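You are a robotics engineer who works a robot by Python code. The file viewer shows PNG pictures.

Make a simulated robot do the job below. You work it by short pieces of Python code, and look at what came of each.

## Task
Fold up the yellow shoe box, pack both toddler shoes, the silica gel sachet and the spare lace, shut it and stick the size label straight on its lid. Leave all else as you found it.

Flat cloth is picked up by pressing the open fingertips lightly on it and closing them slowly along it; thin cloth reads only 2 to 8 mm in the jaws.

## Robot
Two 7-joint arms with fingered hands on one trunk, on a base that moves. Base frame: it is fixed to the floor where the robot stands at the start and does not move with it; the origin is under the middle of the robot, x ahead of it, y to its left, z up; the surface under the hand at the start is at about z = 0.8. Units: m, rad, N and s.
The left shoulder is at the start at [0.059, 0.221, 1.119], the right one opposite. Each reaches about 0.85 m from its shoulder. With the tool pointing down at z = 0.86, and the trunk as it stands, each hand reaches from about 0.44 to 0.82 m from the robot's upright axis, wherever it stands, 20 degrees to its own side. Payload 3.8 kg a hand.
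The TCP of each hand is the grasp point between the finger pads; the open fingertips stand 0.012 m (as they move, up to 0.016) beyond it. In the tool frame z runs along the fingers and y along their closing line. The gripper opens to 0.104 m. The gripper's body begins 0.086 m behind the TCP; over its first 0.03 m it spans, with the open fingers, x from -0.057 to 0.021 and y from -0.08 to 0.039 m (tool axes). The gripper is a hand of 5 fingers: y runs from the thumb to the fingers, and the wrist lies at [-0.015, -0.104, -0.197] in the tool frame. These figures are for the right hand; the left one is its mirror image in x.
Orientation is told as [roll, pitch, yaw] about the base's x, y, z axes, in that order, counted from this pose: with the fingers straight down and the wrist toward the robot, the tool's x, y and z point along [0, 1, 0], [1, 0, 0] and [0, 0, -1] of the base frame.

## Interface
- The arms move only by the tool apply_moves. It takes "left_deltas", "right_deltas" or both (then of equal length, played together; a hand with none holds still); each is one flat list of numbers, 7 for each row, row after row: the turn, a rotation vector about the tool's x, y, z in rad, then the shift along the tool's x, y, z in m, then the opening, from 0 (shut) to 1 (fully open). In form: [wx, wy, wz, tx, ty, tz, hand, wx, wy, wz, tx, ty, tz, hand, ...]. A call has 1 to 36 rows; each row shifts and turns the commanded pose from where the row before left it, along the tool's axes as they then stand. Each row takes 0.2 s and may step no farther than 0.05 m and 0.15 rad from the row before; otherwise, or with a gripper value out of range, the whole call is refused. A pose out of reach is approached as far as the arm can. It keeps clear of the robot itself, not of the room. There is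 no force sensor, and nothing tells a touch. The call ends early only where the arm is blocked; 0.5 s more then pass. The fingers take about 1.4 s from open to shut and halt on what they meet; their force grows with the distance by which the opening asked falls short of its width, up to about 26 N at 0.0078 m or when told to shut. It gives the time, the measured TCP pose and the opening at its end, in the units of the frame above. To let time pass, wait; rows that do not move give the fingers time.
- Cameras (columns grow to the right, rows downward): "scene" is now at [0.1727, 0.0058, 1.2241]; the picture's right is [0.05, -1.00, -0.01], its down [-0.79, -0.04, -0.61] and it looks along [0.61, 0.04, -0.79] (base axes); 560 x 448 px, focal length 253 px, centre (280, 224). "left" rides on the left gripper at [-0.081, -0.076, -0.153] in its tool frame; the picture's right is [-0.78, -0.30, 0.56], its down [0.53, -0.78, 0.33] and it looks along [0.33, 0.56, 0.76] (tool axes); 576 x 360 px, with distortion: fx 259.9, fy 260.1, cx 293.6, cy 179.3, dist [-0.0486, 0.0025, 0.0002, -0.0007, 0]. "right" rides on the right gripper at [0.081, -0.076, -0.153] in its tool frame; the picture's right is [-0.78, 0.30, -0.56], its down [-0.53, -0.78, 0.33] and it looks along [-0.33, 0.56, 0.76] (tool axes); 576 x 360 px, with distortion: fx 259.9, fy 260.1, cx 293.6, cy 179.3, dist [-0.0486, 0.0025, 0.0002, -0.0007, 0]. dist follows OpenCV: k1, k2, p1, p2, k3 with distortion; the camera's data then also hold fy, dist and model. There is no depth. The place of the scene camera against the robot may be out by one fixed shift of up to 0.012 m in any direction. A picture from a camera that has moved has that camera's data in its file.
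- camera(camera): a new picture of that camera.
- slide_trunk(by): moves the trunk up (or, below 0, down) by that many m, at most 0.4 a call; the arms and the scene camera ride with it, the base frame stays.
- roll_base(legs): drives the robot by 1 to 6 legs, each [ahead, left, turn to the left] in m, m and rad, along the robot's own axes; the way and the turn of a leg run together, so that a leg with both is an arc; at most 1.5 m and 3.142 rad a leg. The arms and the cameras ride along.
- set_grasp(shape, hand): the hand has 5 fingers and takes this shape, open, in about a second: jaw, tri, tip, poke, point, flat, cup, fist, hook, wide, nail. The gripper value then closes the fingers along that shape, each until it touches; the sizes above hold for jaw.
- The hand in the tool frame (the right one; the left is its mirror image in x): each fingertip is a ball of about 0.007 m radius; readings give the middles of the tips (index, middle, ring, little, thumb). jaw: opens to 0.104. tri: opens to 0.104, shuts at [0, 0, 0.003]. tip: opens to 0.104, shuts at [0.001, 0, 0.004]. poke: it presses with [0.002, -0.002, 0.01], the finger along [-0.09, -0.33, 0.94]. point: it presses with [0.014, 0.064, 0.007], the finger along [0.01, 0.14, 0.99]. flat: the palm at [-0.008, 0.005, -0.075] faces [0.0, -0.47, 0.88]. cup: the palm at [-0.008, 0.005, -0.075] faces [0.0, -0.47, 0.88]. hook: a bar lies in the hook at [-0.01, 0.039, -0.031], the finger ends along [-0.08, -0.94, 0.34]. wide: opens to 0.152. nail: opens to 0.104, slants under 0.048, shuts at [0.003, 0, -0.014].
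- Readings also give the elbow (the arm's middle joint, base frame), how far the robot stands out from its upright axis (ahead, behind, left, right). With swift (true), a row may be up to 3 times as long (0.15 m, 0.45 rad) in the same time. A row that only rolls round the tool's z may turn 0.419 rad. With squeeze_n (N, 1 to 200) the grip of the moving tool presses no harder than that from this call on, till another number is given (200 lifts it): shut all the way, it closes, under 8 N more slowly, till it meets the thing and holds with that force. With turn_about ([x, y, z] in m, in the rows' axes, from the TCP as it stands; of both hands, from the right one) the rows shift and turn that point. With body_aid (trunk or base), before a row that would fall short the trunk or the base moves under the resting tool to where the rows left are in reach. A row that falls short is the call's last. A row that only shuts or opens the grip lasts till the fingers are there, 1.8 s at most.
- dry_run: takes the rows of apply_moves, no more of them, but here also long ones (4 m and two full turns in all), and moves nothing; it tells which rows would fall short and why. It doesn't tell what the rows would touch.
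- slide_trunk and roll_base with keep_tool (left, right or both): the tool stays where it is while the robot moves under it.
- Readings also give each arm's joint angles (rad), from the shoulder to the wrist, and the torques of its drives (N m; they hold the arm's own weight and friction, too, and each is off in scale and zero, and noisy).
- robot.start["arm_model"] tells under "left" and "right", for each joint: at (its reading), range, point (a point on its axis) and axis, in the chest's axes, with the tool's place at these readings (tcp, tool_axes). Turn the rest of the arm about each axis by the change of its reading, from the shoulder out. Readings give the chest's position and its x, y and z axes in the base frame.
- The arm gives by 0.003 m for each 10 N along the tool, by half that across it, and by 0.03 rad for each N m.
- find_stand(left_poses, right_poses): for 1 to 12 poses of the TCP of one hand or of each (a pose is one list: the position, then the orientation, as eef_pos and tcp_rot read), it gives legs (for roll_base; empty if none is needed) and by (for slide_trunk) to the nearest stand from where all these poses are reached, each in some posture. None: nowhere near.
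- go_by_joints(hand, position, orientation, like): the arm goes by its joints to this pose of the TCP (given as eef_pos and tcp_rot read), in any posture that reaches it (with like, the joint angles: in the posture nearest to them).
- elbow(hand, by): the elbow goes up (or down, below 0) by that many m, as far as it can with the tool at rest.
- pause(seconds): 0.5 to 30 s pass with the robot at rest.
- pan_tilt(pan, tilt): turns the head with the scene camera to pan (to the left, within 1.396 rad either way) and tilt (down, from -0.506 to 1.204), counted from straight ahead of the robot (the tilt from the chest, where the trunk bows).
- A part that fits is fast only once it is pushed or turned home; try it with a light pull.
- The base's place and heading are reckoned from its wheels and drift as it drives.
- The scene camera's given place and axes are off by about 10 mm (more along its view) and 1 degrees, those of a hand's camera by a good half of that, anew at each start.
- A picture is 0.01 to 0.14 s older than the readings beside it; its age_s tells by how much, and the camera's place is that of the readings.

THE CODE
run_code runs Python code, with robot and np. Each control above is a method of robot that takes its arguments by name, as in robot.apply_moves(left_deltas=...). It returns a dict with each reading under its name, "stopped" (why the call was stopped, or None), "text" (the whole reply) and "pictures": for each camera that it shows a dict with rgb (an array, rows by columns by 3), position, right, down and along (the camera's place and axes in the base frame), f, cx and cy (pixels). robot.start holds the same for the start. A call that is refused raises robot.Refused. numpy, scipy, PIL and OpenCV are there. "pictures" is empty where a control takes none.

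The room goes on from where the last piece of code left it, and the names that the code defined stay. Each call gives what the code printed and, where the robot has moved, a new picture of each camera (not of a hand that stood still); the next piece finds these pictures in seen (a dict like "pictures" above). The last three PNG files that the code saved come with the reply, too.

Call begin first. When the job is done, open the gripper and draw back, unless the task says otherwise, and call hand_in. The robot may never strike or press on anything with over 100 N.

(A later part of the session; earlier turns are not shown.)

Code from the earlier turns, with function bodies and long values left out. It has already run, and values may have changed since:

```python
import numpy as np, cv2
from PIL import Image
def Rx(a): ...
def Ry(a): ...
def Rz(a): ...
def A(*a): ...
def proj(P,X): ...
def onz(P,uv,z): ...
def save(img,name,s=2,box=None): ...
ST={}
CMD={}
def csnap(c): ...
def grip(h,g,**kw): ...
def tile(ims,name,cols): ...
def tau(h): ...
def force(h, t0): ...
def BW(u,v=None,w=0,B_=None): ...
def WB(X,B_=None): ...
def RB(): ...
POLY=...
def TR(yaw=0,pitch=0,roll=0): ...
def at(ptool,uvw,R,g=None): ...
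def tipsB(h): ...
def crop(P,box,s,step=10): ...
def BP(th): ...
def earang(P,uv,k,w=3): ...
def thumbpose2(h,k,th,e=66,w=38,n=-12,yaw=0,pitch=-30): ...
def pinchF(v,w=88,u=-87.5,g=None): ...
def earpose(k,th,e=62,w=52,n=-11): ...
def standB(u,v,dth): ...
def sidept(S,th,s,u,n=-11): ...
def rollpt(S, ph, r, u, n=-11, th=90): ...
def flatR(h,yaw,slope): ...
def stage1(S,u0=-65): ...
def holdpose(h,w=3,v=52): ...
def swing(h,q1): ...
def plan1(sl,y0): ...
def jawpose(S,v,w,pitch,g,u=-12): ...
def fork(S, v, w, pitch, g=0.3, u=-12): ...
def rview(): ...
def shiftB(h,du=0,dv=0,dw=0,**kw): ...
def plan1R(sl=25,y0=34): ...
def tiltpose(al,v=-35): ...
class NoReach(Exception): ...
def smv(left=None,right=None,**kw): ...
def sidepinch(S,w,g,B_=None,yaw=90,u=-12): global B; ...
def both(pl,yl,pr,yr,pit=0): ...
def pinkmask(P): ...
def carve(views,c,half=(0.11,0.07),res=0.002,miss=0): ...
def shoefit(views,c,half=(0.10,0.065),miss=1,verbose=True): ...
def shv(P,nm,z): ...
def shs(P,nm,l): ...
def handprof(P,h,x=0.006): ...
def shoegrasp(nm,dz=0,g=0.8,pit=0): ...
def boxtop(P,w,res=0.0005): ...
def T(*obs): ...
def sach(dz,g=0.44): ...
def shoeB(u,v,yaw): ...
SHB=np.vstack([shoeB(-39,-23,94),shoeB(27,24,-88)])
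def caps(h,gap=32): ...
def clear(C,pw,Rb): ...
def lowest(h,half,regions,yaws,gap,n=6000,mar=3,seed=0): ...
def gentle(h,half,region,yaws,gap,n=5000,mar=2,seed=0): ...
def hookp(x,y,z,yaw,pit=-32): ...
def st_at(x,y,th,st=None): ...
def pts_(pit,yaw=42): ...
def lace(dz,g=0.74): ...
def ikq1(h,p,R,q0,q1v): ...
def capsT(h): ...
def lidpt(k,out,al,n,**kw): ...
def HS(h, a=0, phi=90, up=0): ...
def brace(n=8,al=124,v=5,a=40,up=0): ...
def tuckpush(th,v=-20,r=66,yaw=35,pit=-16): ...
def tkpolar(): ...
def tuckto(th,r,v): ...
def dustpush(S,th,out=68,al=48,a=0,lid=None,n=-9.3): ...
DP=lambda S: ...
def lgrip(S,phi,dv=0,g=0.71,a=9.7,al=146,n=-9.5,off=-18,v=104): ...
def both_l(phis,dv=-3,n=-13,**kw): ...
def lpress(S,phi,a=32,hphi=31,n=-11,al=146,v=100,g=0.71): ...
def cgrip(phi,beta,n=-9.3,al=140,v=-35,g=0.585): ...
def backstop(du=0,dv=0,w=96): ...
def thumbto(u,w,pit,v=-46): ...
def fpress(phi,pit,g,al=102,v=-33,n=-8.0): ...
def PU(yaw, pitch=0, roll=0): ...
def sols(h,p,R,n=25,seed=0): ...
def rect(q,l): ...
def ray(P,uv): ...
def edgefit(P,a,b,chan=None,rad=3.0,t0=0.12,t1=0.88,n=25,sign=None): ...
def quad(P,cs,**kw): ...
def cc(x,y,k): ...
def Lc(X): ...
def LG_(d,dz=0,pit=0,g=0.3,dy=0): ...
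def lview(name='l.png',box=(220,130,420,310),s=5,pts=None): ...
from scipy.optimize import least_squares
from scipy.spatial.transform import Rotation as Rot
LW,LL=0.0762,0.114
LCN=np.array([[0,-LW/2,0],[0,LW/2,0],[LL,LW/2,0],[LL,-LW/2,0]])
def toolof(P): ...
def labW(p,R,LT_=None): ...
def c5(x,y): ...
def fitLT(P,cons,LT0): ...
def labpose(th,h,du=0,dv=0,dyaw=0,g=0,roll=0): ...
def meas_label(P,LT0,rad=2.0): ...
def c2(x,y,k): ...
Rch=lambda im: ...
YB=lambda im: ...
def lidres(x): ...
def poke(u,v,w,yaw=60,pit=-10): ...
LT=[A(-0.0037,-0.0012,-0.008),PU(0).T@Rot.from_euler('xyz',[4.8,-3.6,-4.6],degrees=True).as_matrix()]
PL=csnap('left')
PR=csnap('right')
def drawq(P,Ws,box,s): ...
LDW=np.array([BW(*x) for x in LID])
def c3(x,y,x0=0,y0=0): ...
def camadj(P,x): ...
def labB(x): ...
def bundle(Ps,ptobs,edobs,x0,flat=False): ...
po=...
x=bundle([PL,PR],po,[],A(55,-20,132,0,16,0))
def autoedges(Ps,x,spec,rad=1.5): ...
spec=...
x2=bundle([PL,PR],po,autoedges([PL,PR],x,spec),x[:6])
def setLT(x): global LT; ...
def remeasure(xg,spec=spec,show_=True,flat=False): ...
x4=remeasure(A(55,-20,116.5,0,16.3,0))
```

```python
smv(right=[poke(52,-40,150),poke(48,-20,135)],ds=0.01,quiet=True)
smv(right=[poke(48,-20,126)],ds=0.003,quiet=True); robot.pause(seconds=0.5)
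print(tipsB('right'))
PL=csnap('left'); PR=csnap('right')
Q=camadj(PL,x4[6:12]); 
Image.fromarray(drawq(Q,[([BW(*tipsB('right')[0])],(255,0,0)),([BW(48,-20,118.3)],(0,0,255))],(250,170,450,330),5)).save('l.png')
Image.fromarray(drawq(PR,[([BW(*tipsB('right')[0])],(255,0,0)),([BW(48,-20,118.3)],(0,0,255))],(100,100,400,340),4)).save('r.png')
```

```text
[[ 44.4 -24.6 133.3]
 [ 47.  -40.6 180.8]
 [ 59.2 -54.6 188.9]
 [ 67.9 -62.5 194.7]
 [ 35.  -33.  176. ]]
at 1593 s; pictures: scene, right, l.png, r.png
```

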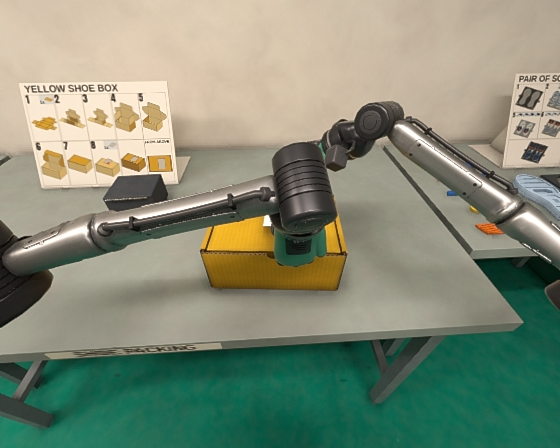

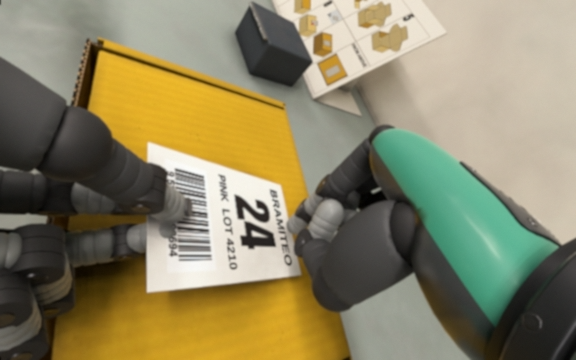

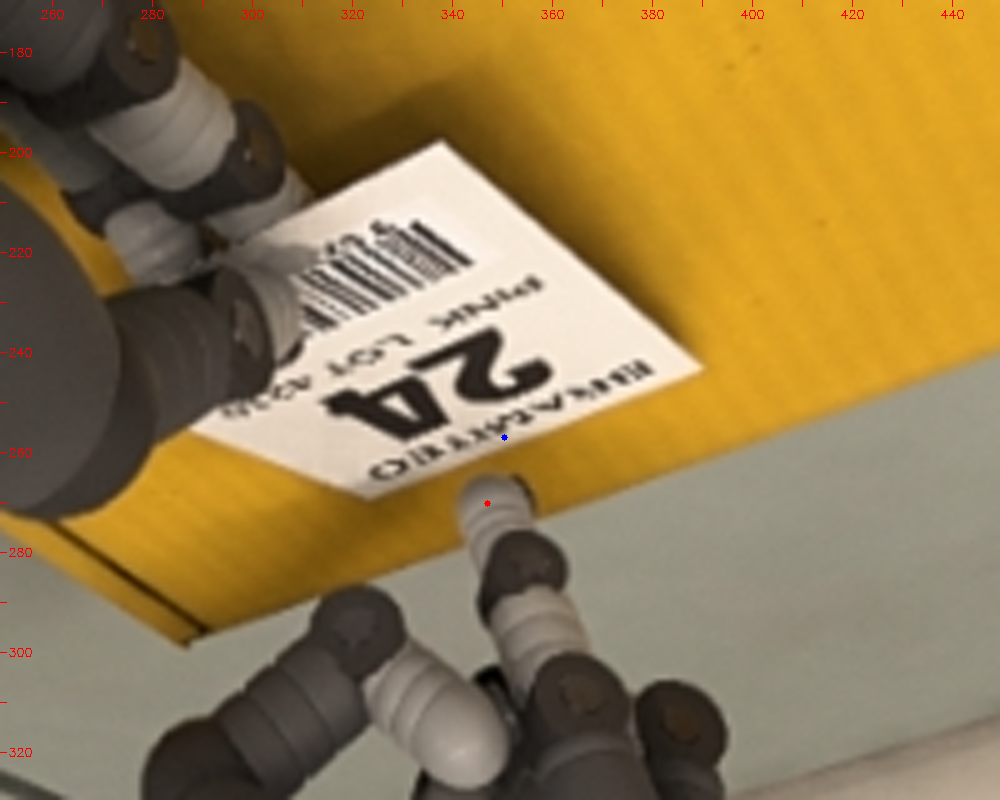

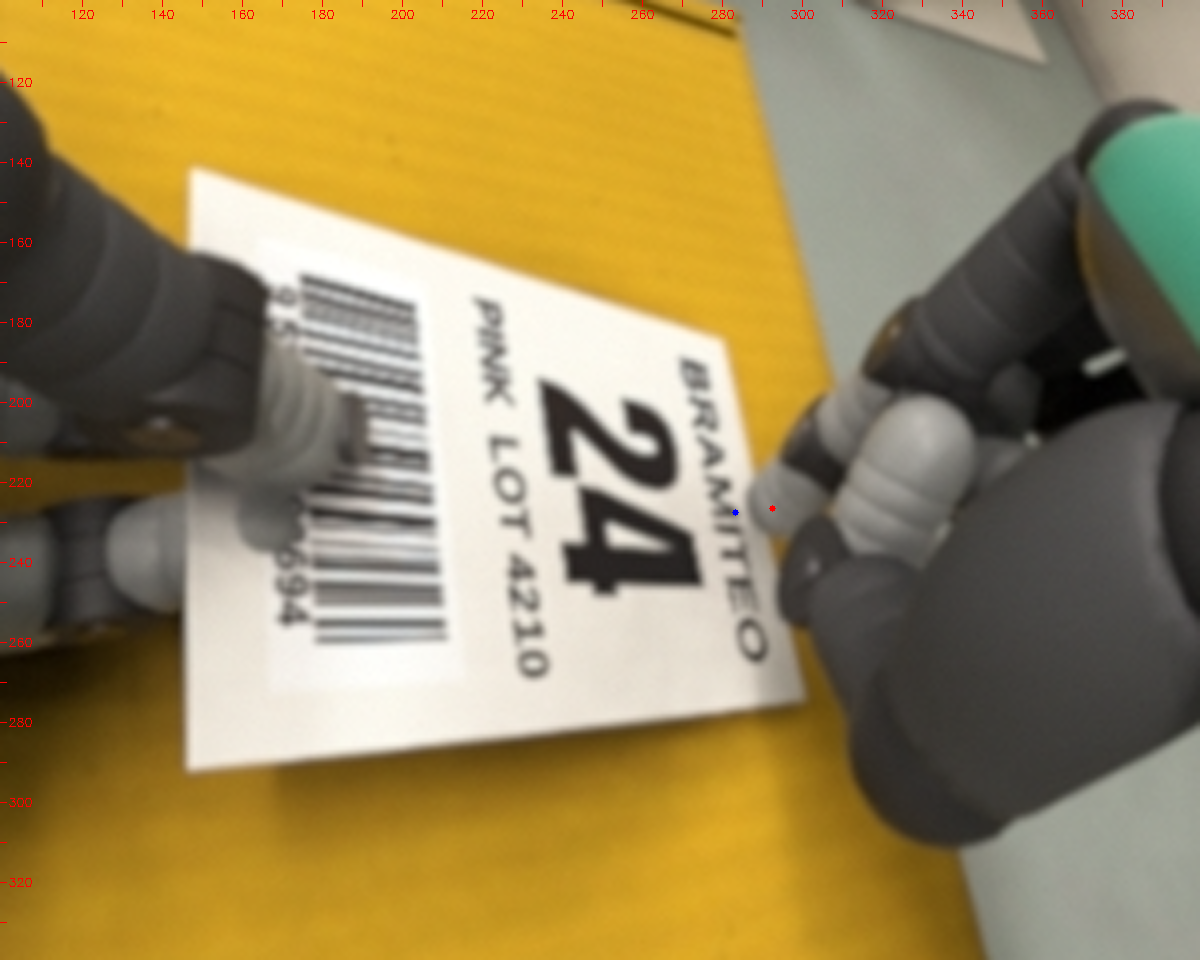

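```python
PK=np.array(ST['right_fingertips'][0]); print(PK)
smv(right=[poke(48.5,-20,123)],ds=0.003,quiet=True)
tr0=tau('right'); print(tipsB('right')[0])
for w in (119,116.5,115):
    smv(right=[poke(48.5,-20,w)],ds=0.002,quiet=True)
    print(w,tipsB('right')[0].round(1),force('right',tr0).round(1),np.round(np.array(ST['right_fingertips'][0])*1000,1))
PL=csnap('left'); PR=csnap('right')
Image.fromarray(drawq(PL,[],(250,170,450,330),5)).save('l.png')
Image.fromarray(drawq(PR,[],(100,100,400,340),4)).save('r.png')
```

```text
[0.0021 0.0013 0.0028]
[ 47.3 -18.1 131. ]
119 [ 46.9 -19.8 127.2] [ 0.6  0.3 -0.4] [2.1 1.3 2.8]
116.5 [ 48.5 -19.  123.7] [ 0.9  1.3 -0.7] [2.1 1.3 2.8]
115 [ 47.5 -18.4 123.2] [-0.5  0.  -0.4] [2.1 1.3 2.8]
at 1596 s; pictures: scene, right, l.png, r.png
```

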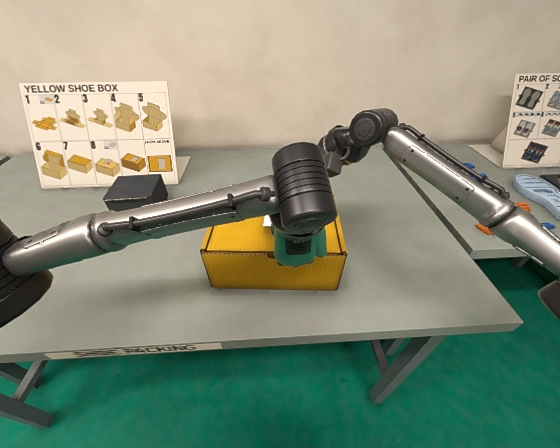

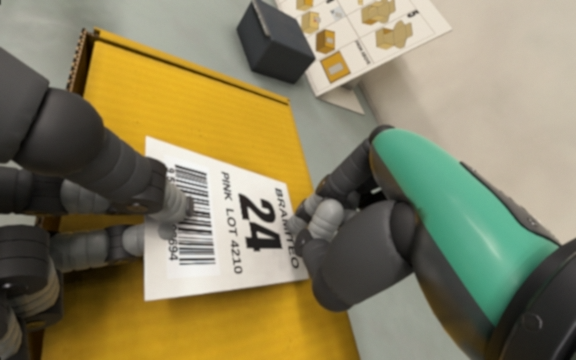

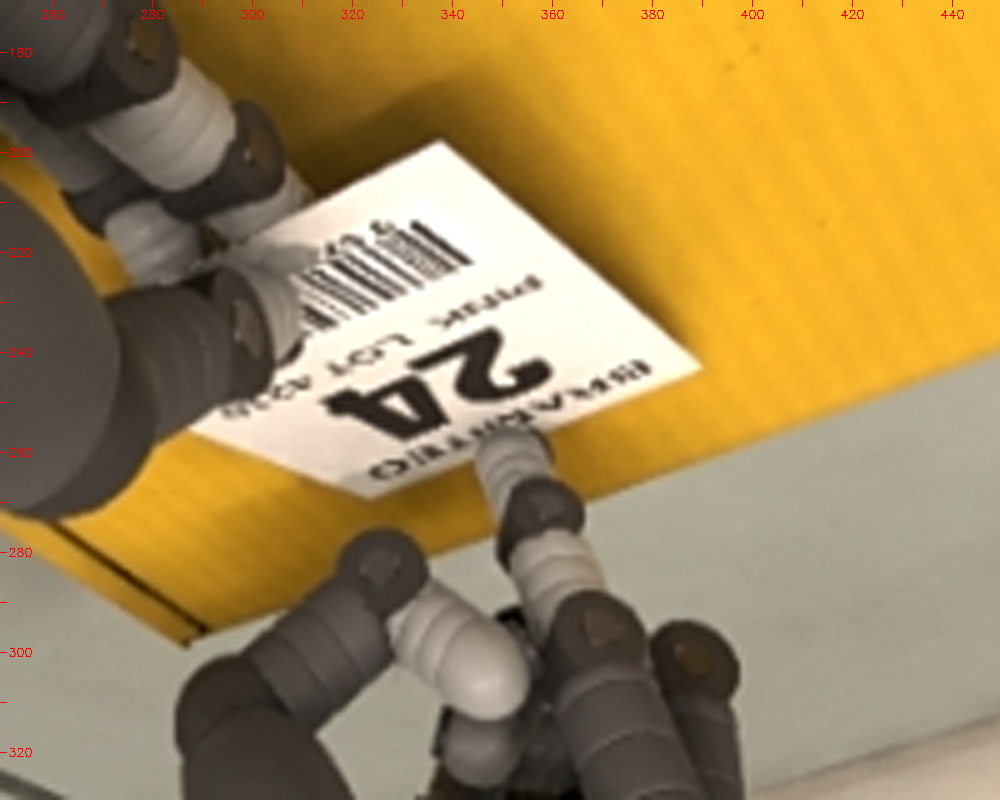

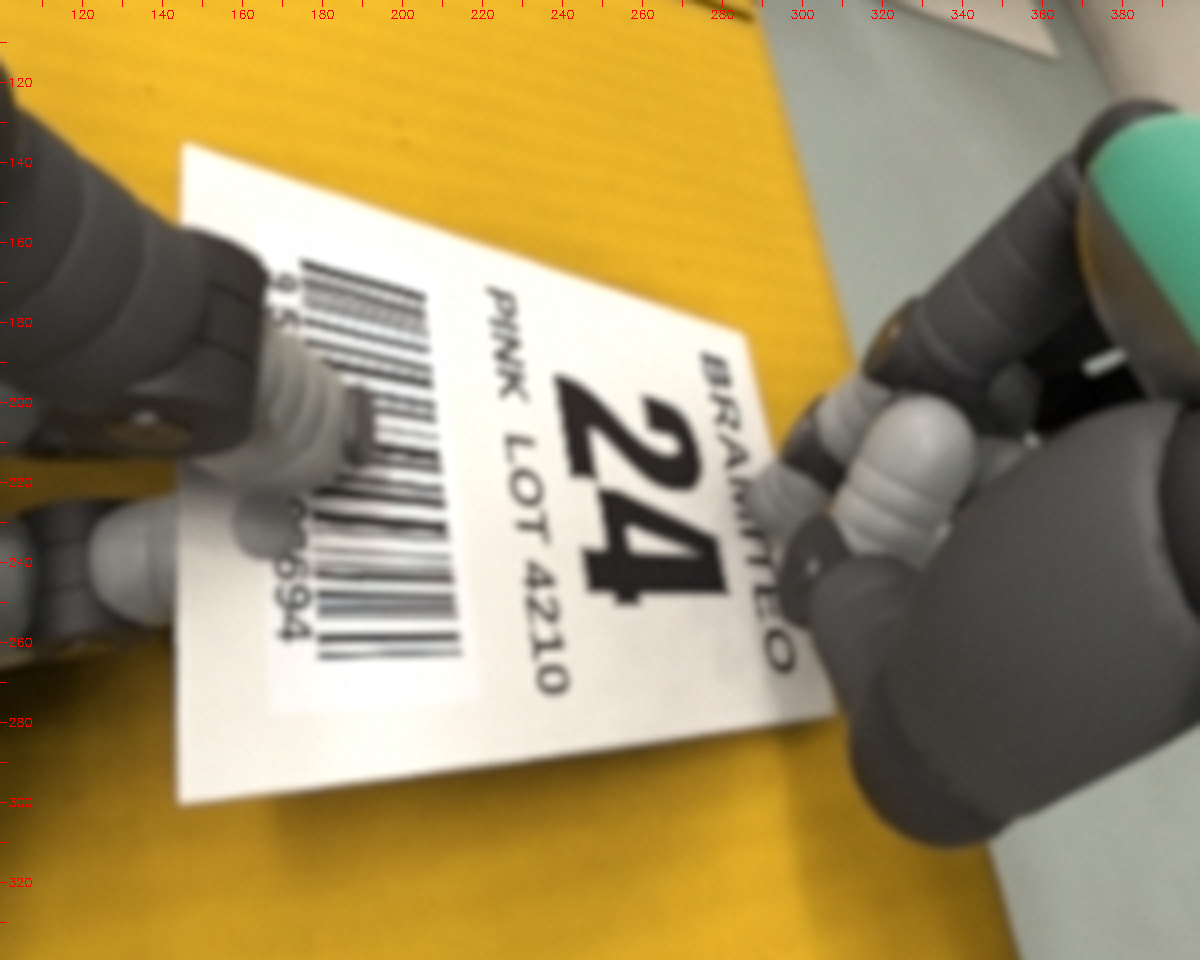

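```python
for w in (113.5,112):
    smv(right=[poke(48.5,-20,w)],ds=0.002,quiet=True)
    f=force('right',tr0); print(w,tipsB('right')[0].round(1),f.round(1),np.round(np.array(ST['right_fingertips'][0])*1000,1))
    if abs(f[2])>3: break
PL=csnap('left'); PR=csnap('right')
tile([drawq(PL,[],(250,170,450,330),4),drawq(PR,[],(130,130,330,290),4)],'l.png',2)
```

```text
113.5 [ 47.9 -18.8 122.8] [ 1.   1.2 -2.7] [2.1 1.3 2.8]
112 [ 47.7 -18.7 122.9] [-1.3  0.3 -5.7] [2.1 1.3 2.8]
at 1597 s; pictures: scene, l.png
```

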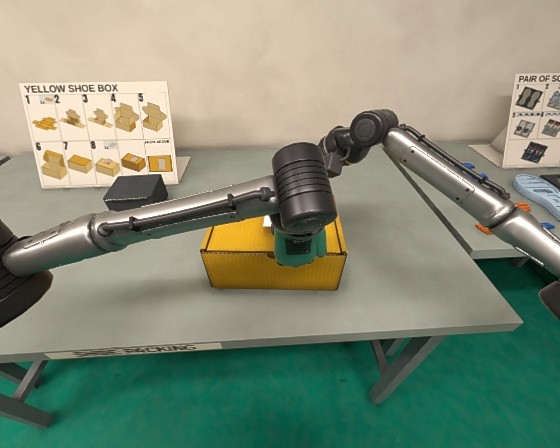

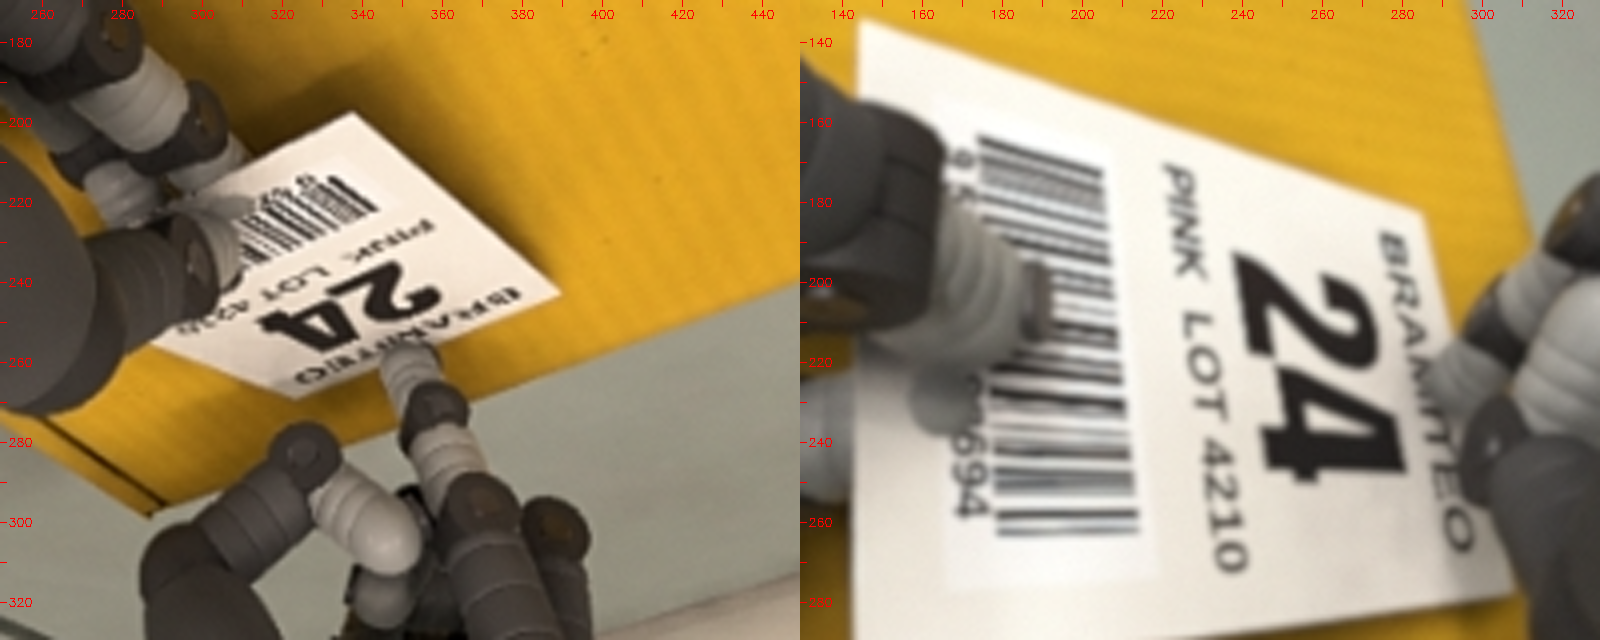

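```python
grip('left',0.12); robot.pause(seconds=0.5)
print(tipsB('left').round(1)[[0,1,4]].tolist(), force('right',tr0).round(1))
PL=csnap('left'); PR=csnap('right')
tile([drawq(PL,[],(220,150,420,310),4),drawq(PR,[],(80,130,330,330),3.2)],'l.png',2)
```

```text
[[-50.3, -11.3, 130.2], [-49.2, -30.0, 133.6], [-39.2, -18.4, 159.2]] [-0.8  1.1 -5.4]
at 1599 s; pictures: scene, left, l.png
```

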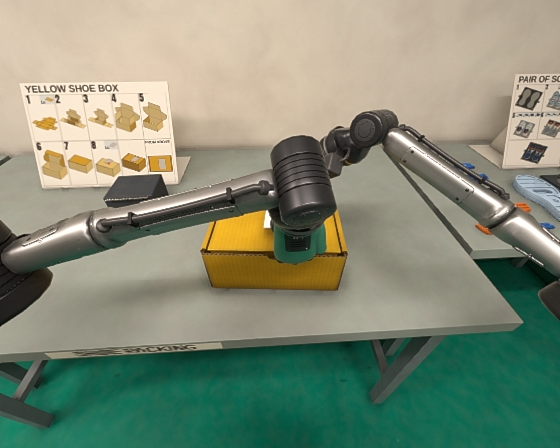

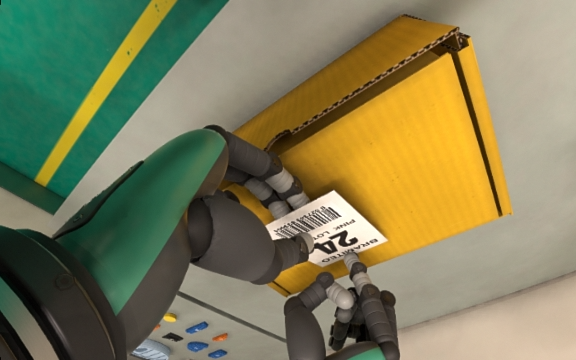

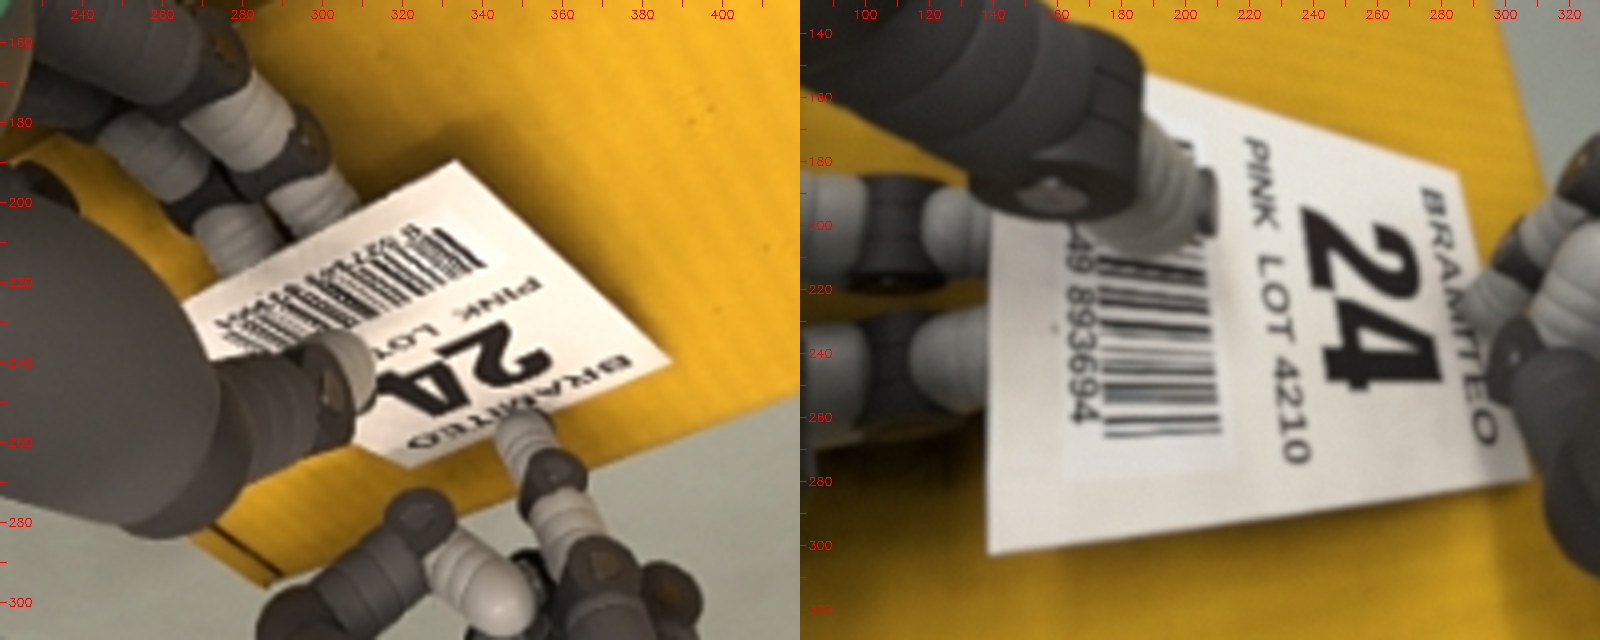

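```python
pl,Rl=CMD['left'][0],CMD['left'][1]
bu=RB()[:,0]
smv(left=[(pl-bu*0.006+A(0,0,0.003),Rl,0.12),(pl-bu*0.022+A(0,0,0.006),Rl,0.12)],ds=0.002,quiet=True)
PLa=csnap('left'); PRa=csnap('right')
smv(left=[(pl-bu*0.04+A(0,0,0.03),Rl,0.12)],ds=0.006,quiet=True); robot.pause(seconds=0.5)
print(tipsB('right')[0].round(1), force('right',tr0).round(1))
PL=csnap('left'); PR=csnap('right')
tile([drawq(PLa,[],(220,130,420,290),4),drawq(PRa,[],(80,130,330,330),3.2),drawq(PL,[],(220,130,420,290),4),drawq(PR,[],(80,130,330,330),3.2)],'l.png',2)
```

```text
[ 46.  -21.8 119.1] [-0.6  0.2 -2.9]
at 1604 s; pictures: scene, left, l.png
```

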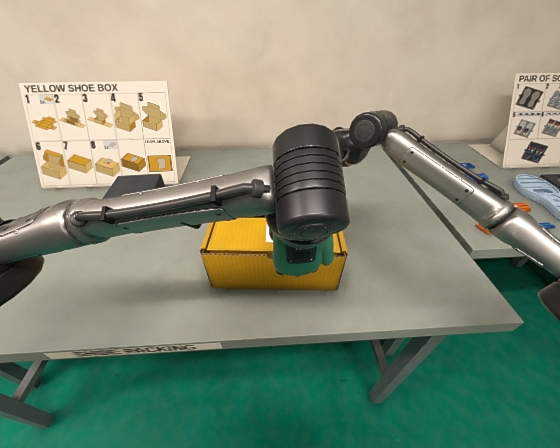

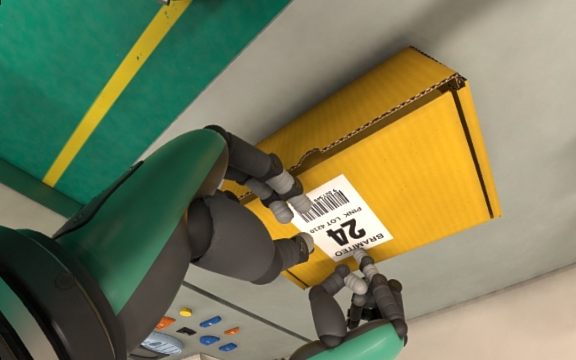

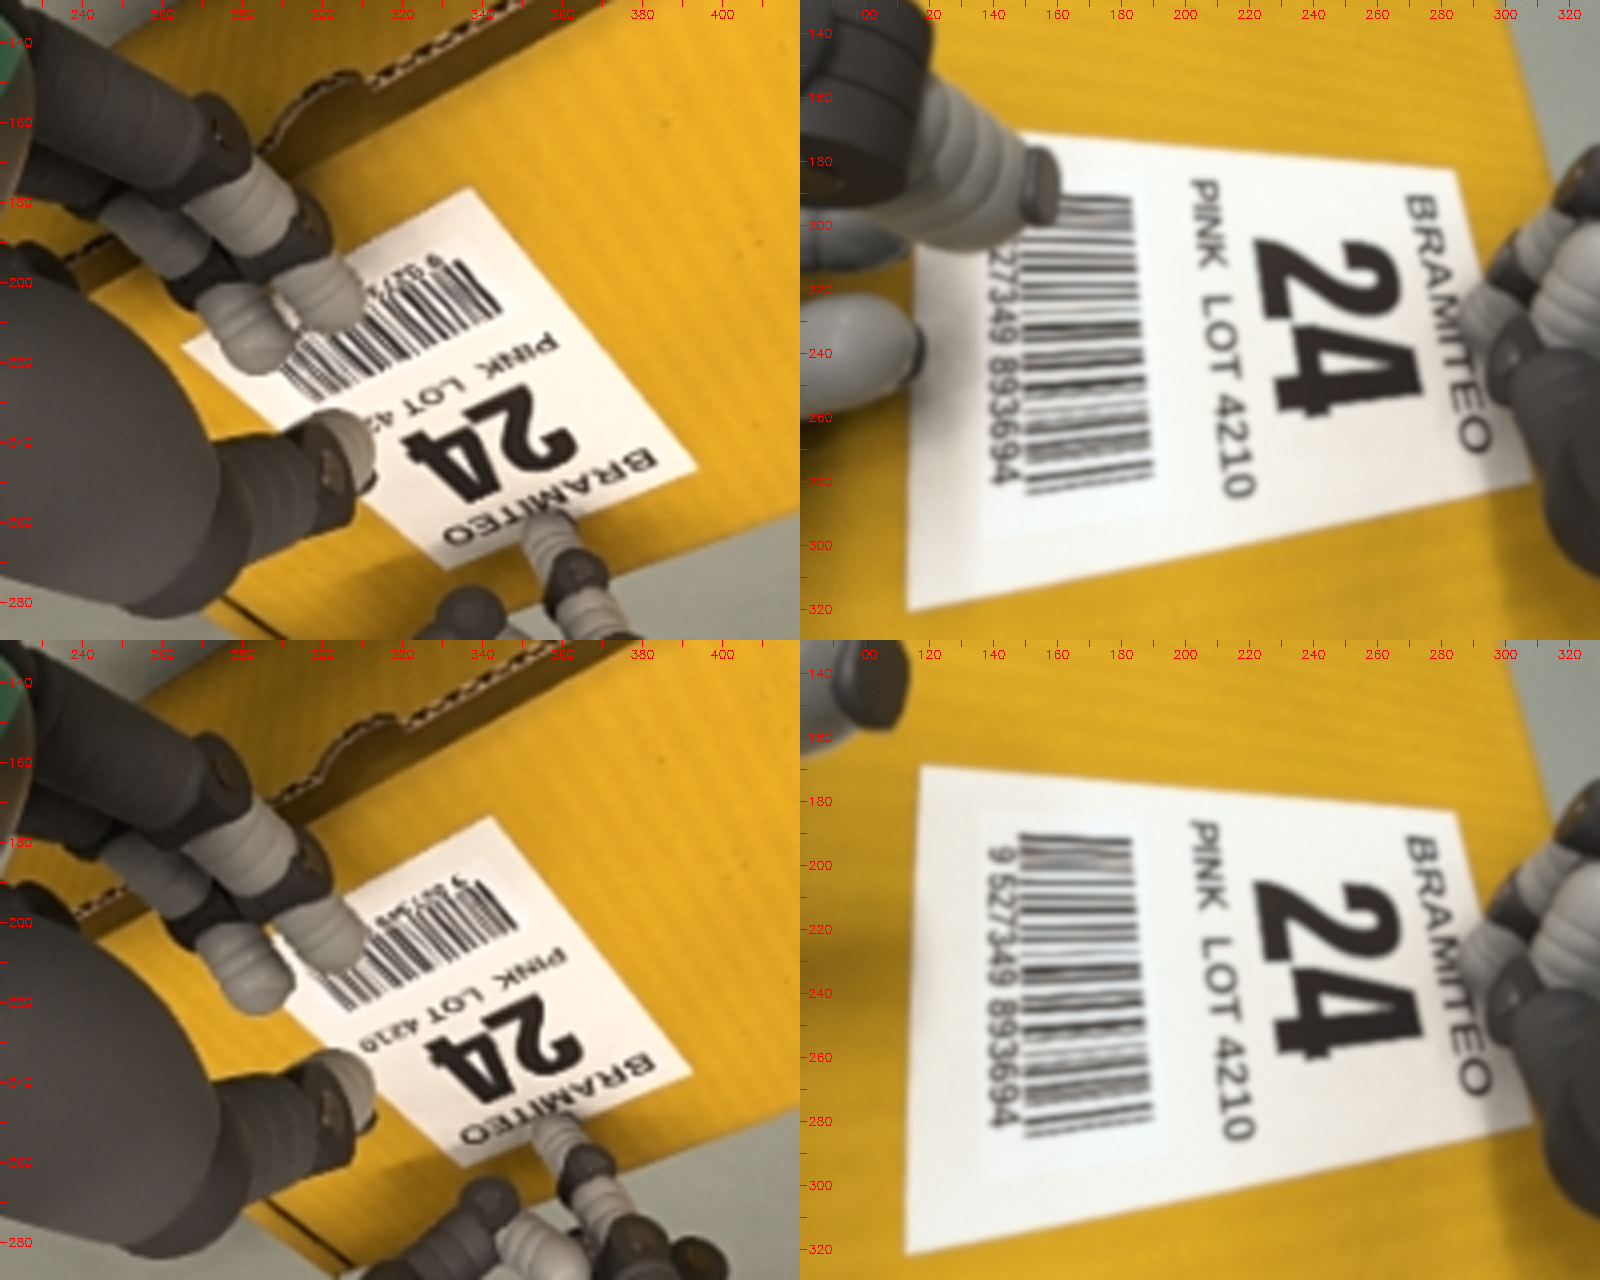

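```python
smv(right=[poke(47,-21,122)],ds=0.002,quiet=True)
smv(right=[poke(70,-90,180)],left=[(CMD['left'][0]+A(0,0,0.03)-RB()[:,1]*0.05,Rl,0.12)],ds=0.01,quiet=True); robot.pause(seconds=0.5)
PL=csnap('left'); PR=csnap('right')
Wl=labB(A(54,-20,116,0,0,0))[0]
Image.fromarray(drawq(PL,[(Wl,(255,0,0)),(LDW,(0,0,255))],(180,0,576,330),3)).save('l.png')
Image.fromarray(drawq(PR,[(Wl,(255,0,0)),(LDW,(0,0,255))],(0,0,396,330),3)).save('r.png')
```

```text
at 1609 s; pictures: scene, right, left, l.png, r.png
```

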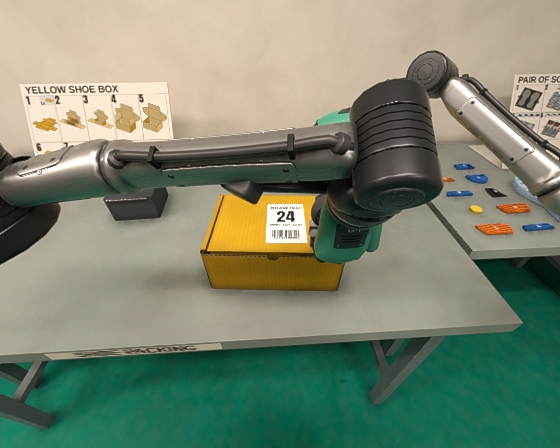

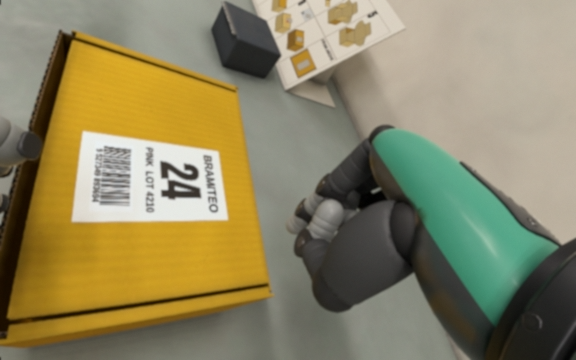

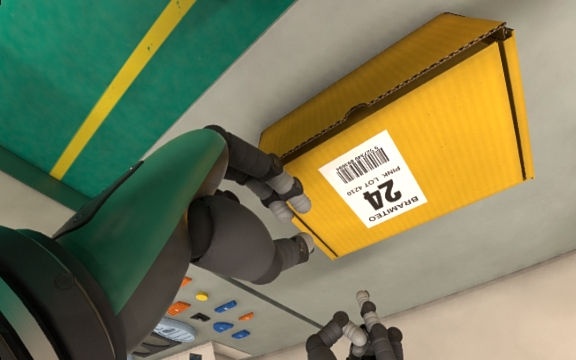

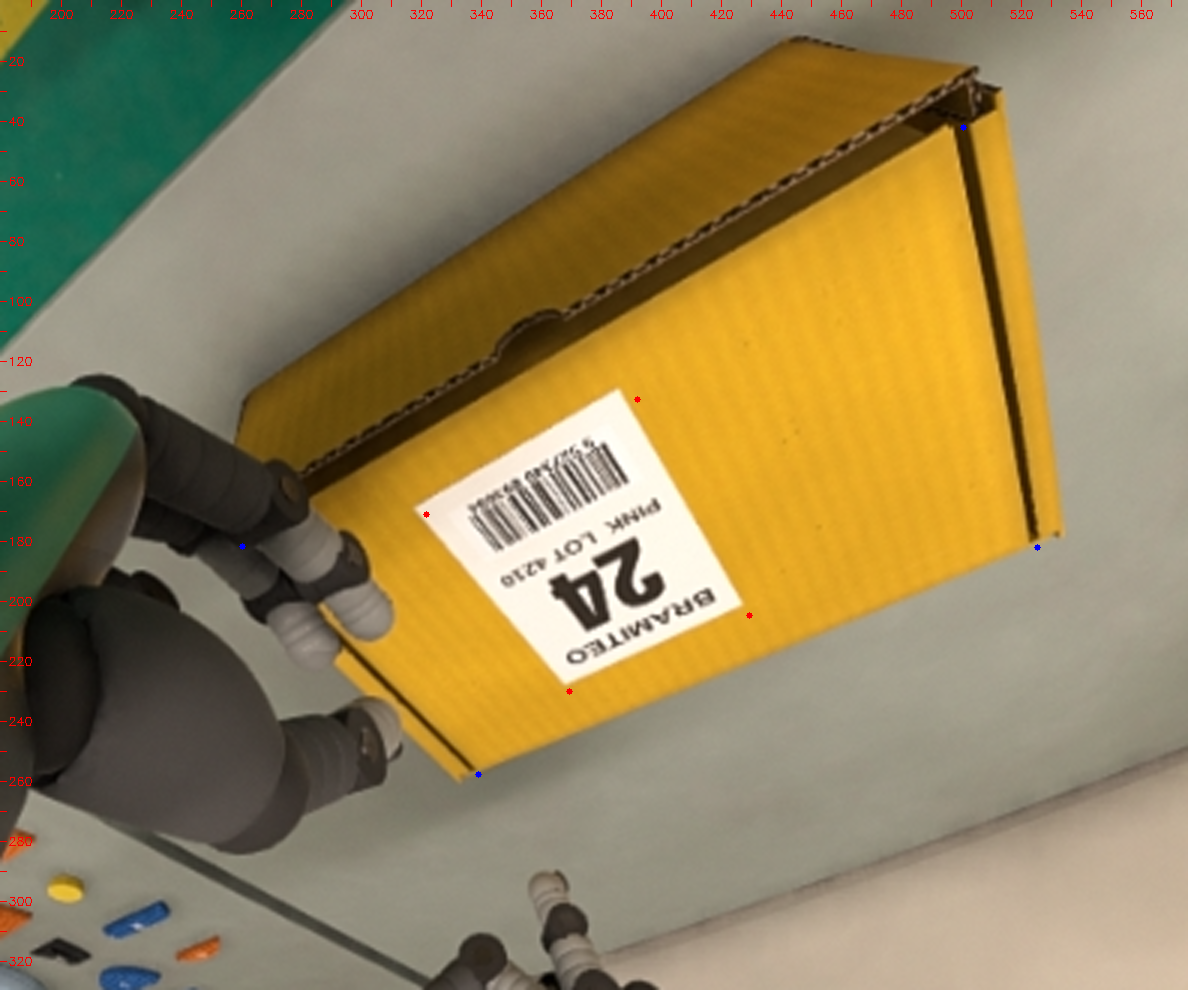

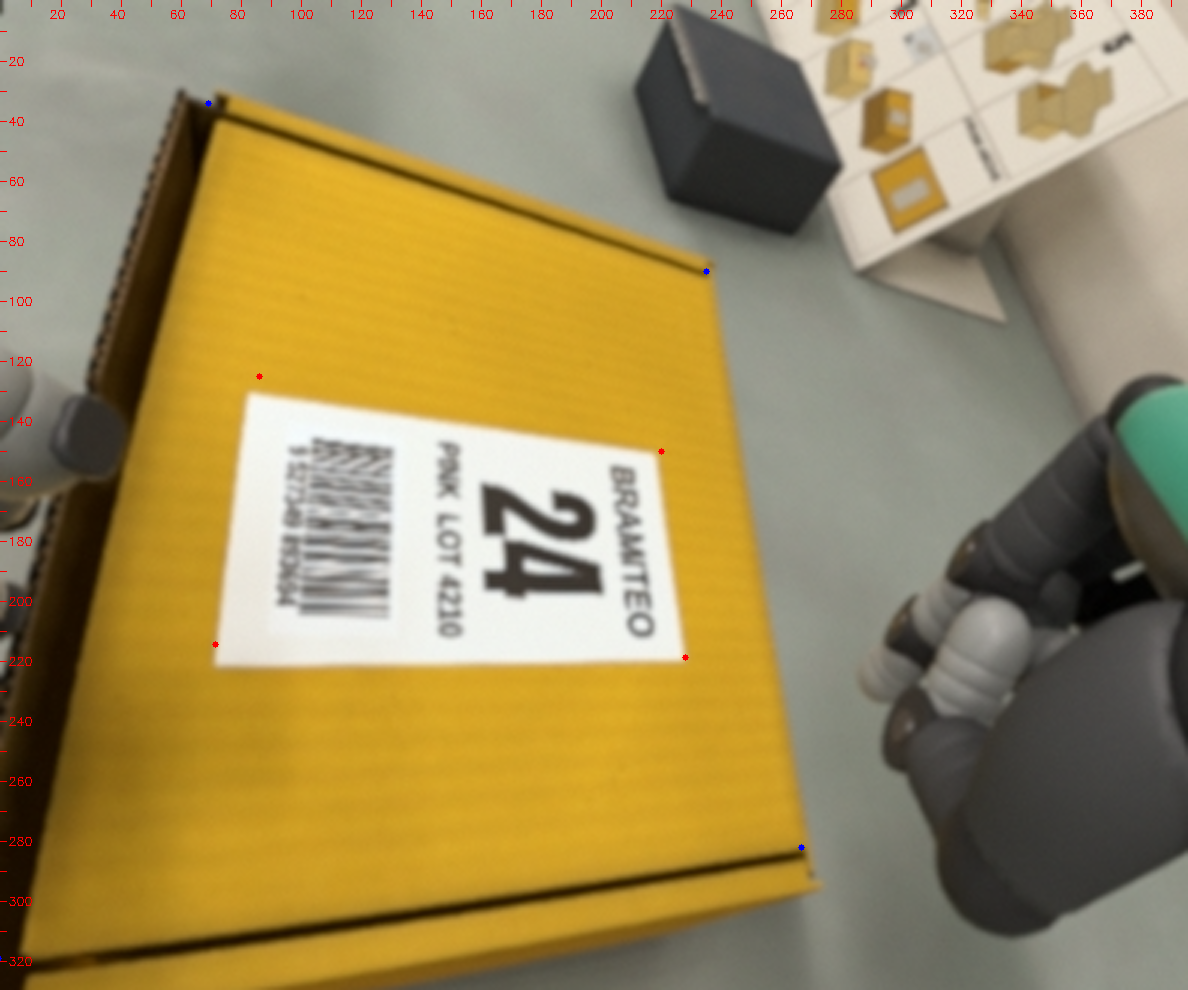

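```python
po=[(0,'lab',1,c3(619,389,180)),(0,'lab',2,c3(743,604,180)),(0,'lab',3,c3(566,684,180)),(0,'lab',0,c3(413,509,180)),(0,'lid',1,c3(954,125,180)),(0,'lid',2,c3(1031,542,180)),(0,'lid',3,c3(476,770,180)),
    (1,'lab',1,c3(247,392)),(1,'lab',2,c3(656,454)),(1,'lab',3,c3(686,660)),(1,'lab',0,c3(214,667)),(1,'lid',1,c3(216,120)),(1,'lid',2,c3(709,277)),(1,'lid',3,c3(805,850)),(1,'lid',0,c3(18,959))]
x=bundle([PL,PR],po,[],A(54,-20,116.5,0,0,0),flat=True)
spec2=[(0,'lab',i,0.05,0.95) for i in range(4)]+[(1,'lab',i,0.05,0.95) for i in range(4)]+[(0,'lid',0,0.2,0.95),(0,'lid',1,0.03,0.95),(0,'lid',2,0.03,0.95),(1,'lid',0,0.03,0.45),(1,'lid',0,0.7,0.95),(1,'lid',1,0.03,0.97),(1,'lid',2,0.03,0.97),(1,'lid',3,0.03,0.97)]
x5=bundle([PL,PR],po,autoedges([PL,PR],x,spec2),x[:6],flat=True)
QL=camadj(PL,x5[6:12]); QR=camadj(PR,x5[12:18])
print('front wall top, left cam',[WB(onz(QL,c3(a,b,180),BW(0,0,116)[2])).round(1).tolist() for a,b in [(975,68),(600,298),(310,468)]])
print('front wall top, right cam',[WB(onz(QR,c3(a,b),BW(0,0,116)[2])).round(1).tolist() for a,b in [(181,92),(95,385),(35,575)]])
print('front wall bottom',[WB(onz(QL,c3(a,b,180),0.802)).round(1).tolist() for a,b in [(793,39),(250,395)]])
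print('side wall front ends',[WB(onz(QL,c3(a,b,180),BW(0,0,116)[2])).round(1).tolist() for a,b in [(1000,88),(985,117)]])
Image.fromarray(boxtop(QL,116)).save('t.png')
```

```text
label far u,v,w [ 50.7 -19.9 116.6] rpy [ 0.1 -0.1  1.7] sd [0.3 0.5 0.4 0.3 0.3 0.2] rms 0.46
  cam 0 [ 0.3 -0.5  3.3  0.1  0.1  0.1]
  cam 1 [-0.1 -0.4  2.6  0.3  0.6  0. ]
label far u,v,w [ 50.5 -20.2 116.8] rpy [ 0.2 -0.1  1.7] sd [0.2 0.3 0.3 0.2 0.2 0.2] rms 0.26
  cam 0 [ 2.1 -2.2  5.6  0.4  0.6  0.2]
  cam 1 [ 0.  -0.8  2.   0.4  0.7  0. ]
front wall top, left cam [[-95.9, 125.8, 116.0], [-94.2, 22.0, 116.0], [-95.5, -81.2, 116.0]]
front wall top, right cam [[-95.9, 125.3, 116.0], [-94.6, 9.6, 116.0], [-95.7, -41.8, 116.0]]
front wall bottom [[-85.4, 131.5, -2.8], [-85.7, -129.3, -2.8]]
side wall front ends [[-87.5, 130.5, 116.0], [-82.4, 125.9, 116.0]]
at 1609 s; pictures: t.png
```

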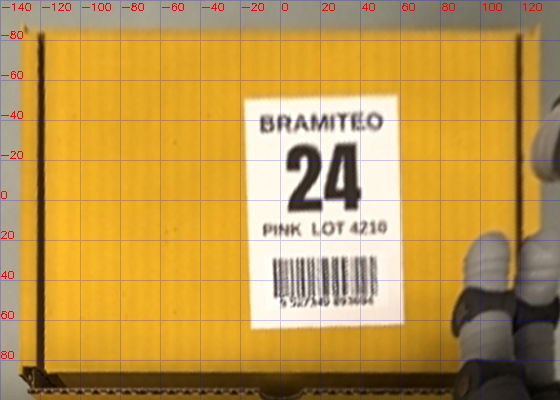

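```python
pl,Rl=CMD['left'][0],CMD['left'][1]
smv(left=[(BW(-110,130,210),Rl,0.12)],ds=0.025,quiet=True)
def labpix(P):
    g=P['rgb'].astype(int); return g
smv(right=[poke(-6,-22,140),poke(-6,-22,121)],ds=0.012,quiet=True); robot.pause(seconds=0.5)
S0_=csnap('scene'); R0_=csnap('right')
smv(right=[poke(-6,-22,117)],ds=0.002,quiet=True)
tr0=tau('right')
for w in (115,113.5,112.5,111.5):
    smv(right=[poke(-6,-22,w)],ds=0.002,quiet=True)
    f=force('right',tr0); print(w,tipsB('right')[0].round(1),f.round(1))
    if f[2]<-1.8: break
smv(right=[poke(-1,-20,w,yaw=58.3)],ds=0.001,da=0.01,quiet=True); print(tipsB('right')[0].round(1),force('right',tr0).round(1))
smv(right=[poke(-1,-20,121,yaw=58.3)],ds=0.002,quiet=True)
smv(right=[poke(70,-90,180)],ds=0.012,quiet=True); robot.pause(seconds=0.5)
spec3=[(0,'lab',i,0.05,0.95) for i in range(4)]+[(0,'lid',0,0.05,0.95),(0,'lid',1,0.03,0.97),(0,'lid',2,0.03,0.97),(0,'lid',3,0.03,0.97)]
def measR(xg,cg,name='r.png'):
    import io,contextlib
    Ps=[csnap('right')]; x=np.r_[xg,cg]
    for rad in (4,2.5,1.5):
        ed=autoedges(Ps,x,[s for s in spec3 if s[1]=='lab'],rad)+autoedges(Ps,x,[s for s in spec3 if s[1]=='lid'],min(rad,2.0))
        if rad>1.5:
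            with contextlib.redirect_stdout(io.StringIO()): x=bundle(Ps,[],ed,x[:6],True)
        else: x=bundle(Ps,[],ed,x[:6],True)
    Image.fromarray(drawq(camadj(Ps[0],x[6:12]),[(labB(x)[0],(255,0,0)),(LDW,(0,0,255))],(0,0,396,345),3)).save(name)
    return x
x6=measR(x5[:6],x5[12:18])
```

```text
115 [ -5.5 -18.  122.6] [-0.2 -0.7 -0.2]
113.5 [ -7.1 -17.5 121.2] [-0.2 -0.7 -0.2]
112.5 [ -7.  -17.5 121.1] [ 0.5  0.1 -0.9]
111.5 [ -4.9 -17.1 120.9] [-2.1 -2.2 -1.5]
[ -3.1 -19.8 119. ] [ 0.5 -0.3 -0.6]
label far u,v,w [ 48.7 -20.3 117.4] rpy [0.2 0.  2. ] sd [0.3 0.4 0.4 0.3 0.3 0.3] rms 0.41
  cam 0 [ 0.5 -0.   4.8  0.3  1.   0.1]
at 1623 s; pictures: scene, left, r.png
```

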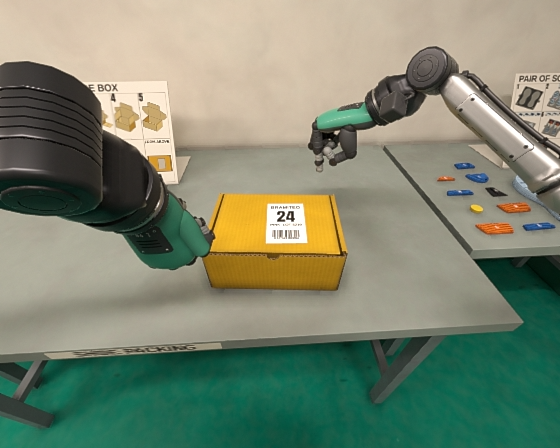

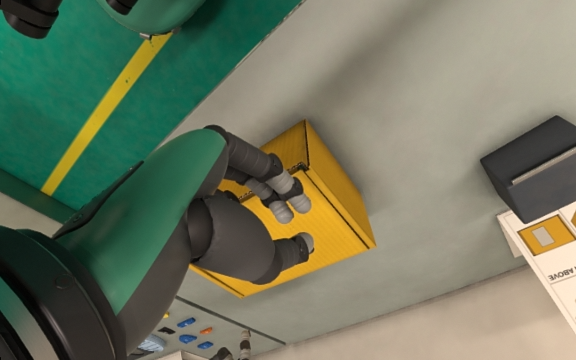

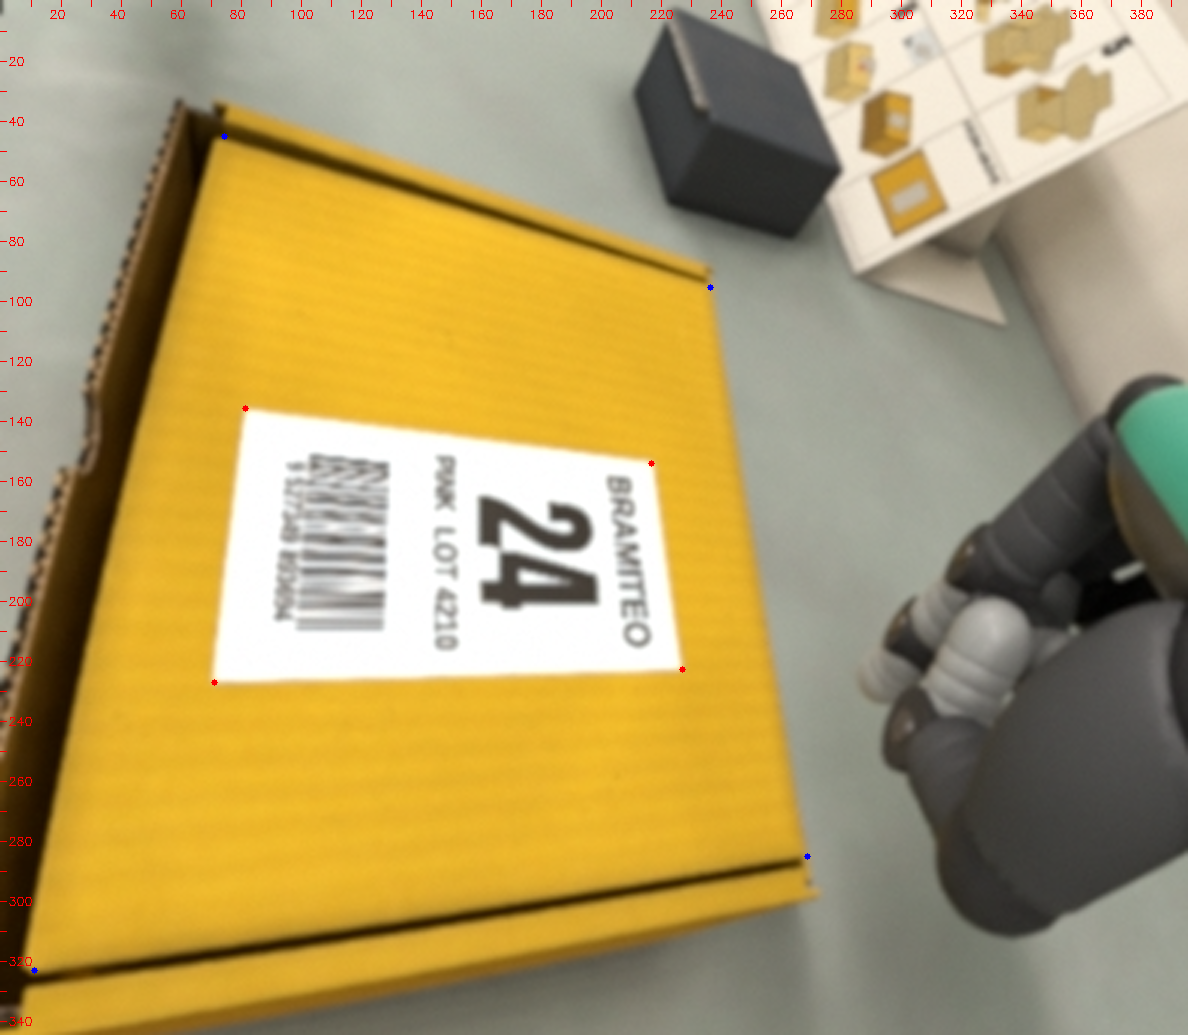

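```python
for k in POLY: print(k,np.round(np.array(POLY[k]),0).tolist() if np.abs(np.array(POLY[k])).max()>1 else np.round(np.array(POLY[k])*1000,0).tolist())
print(SHB if 'SHB' in globals() else None)
smv(left=[(BW(-110,130,210),Rl,0.12)],right=[at(PK,(-20,-165,150),TR(80,-50),1)],ds=0.02,quiet=True); robot.pause(seconds=0.5)
PR=csnap('right'); save(PR['rgb'],'r.png',2)
Image.fromarray(crop(csnap('scene'),(190,180,360,300),6)).save('s.png')
```

```text
F [[0, -125], [116, -125], [116, -10], [108, -7], [106, 0], [108, 7], [116, 10], [116, 125], [0, 125]]
Bk [[0, -125], [116, -125], [116, 125], [0, 125]]
lid [[0.0, -118.0], [169.0, -118.0], [169.0, 118.0], [0.0, 118.0]]
tk [[0, -112], [63, -112], [76, -107], [81, -94], [81, 94], [76, 107], [63, 112], [0, 112]]
eFL [[0, 3], [78, 3], [83, 8], [83, 97], [60, 109], [0, 112]]
eBL [[0, 3], [78, 3], [83, 8], [83, 97], [60, 109], [0, 112]]
oL [[0, -88], [115, -88], [115, 88], [0, 88]]
r1L [[0.0, -84.0], [8.0, -84.0], [8.0, 84.0], [0.0, 84.0]]
r2L [[0.0, -84.0], [112.0, -80.0], [112.0, 80.0], [0.0, 84.0]]
dL [[0, 3], [15, 4], [42, 13], [66, 30], [87, 52], [105, 76], [105, 127], [0, 163]]
eFR [[0, 3], [78, 3], [83, 8], [83, 97], [60, 109], [0, 112]]
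eBR [[0, 3], [78, 3], [83, 8], [83, 97], [60, 109], [0, 112]]
oR [[0, -88], [115, -88], [115, 88], [0, 88]]
r1R [[0.0, -84.0], [8.0, -84.0], [8.0, 84.0], [0.0, 84.0]]
r2R [[0.0, -84.0], [112.0, -80.0], [112.0, 80.0], [0.0, 84.0]]
dR [[0, 3], [15, 4], [42, 13], [66, 30], [87, 52], [105, 76], [105, 127], [0, 163]]
[[ -32.74633481 -107.43861954   79.        ]
 [ -32.74633481 -107.43861954   85.        ]
 [ -34.72116486 -107.75492047   71.        ]
 ...
 [  29.28873773  -59.88148436    3.        ]
 [  25.29458939  -59.66519985    1.        ]
 [  23.29751522  -59.5570576     1.        ]]
at 1626 s; pictures: scene, right, r.png, s.png
```

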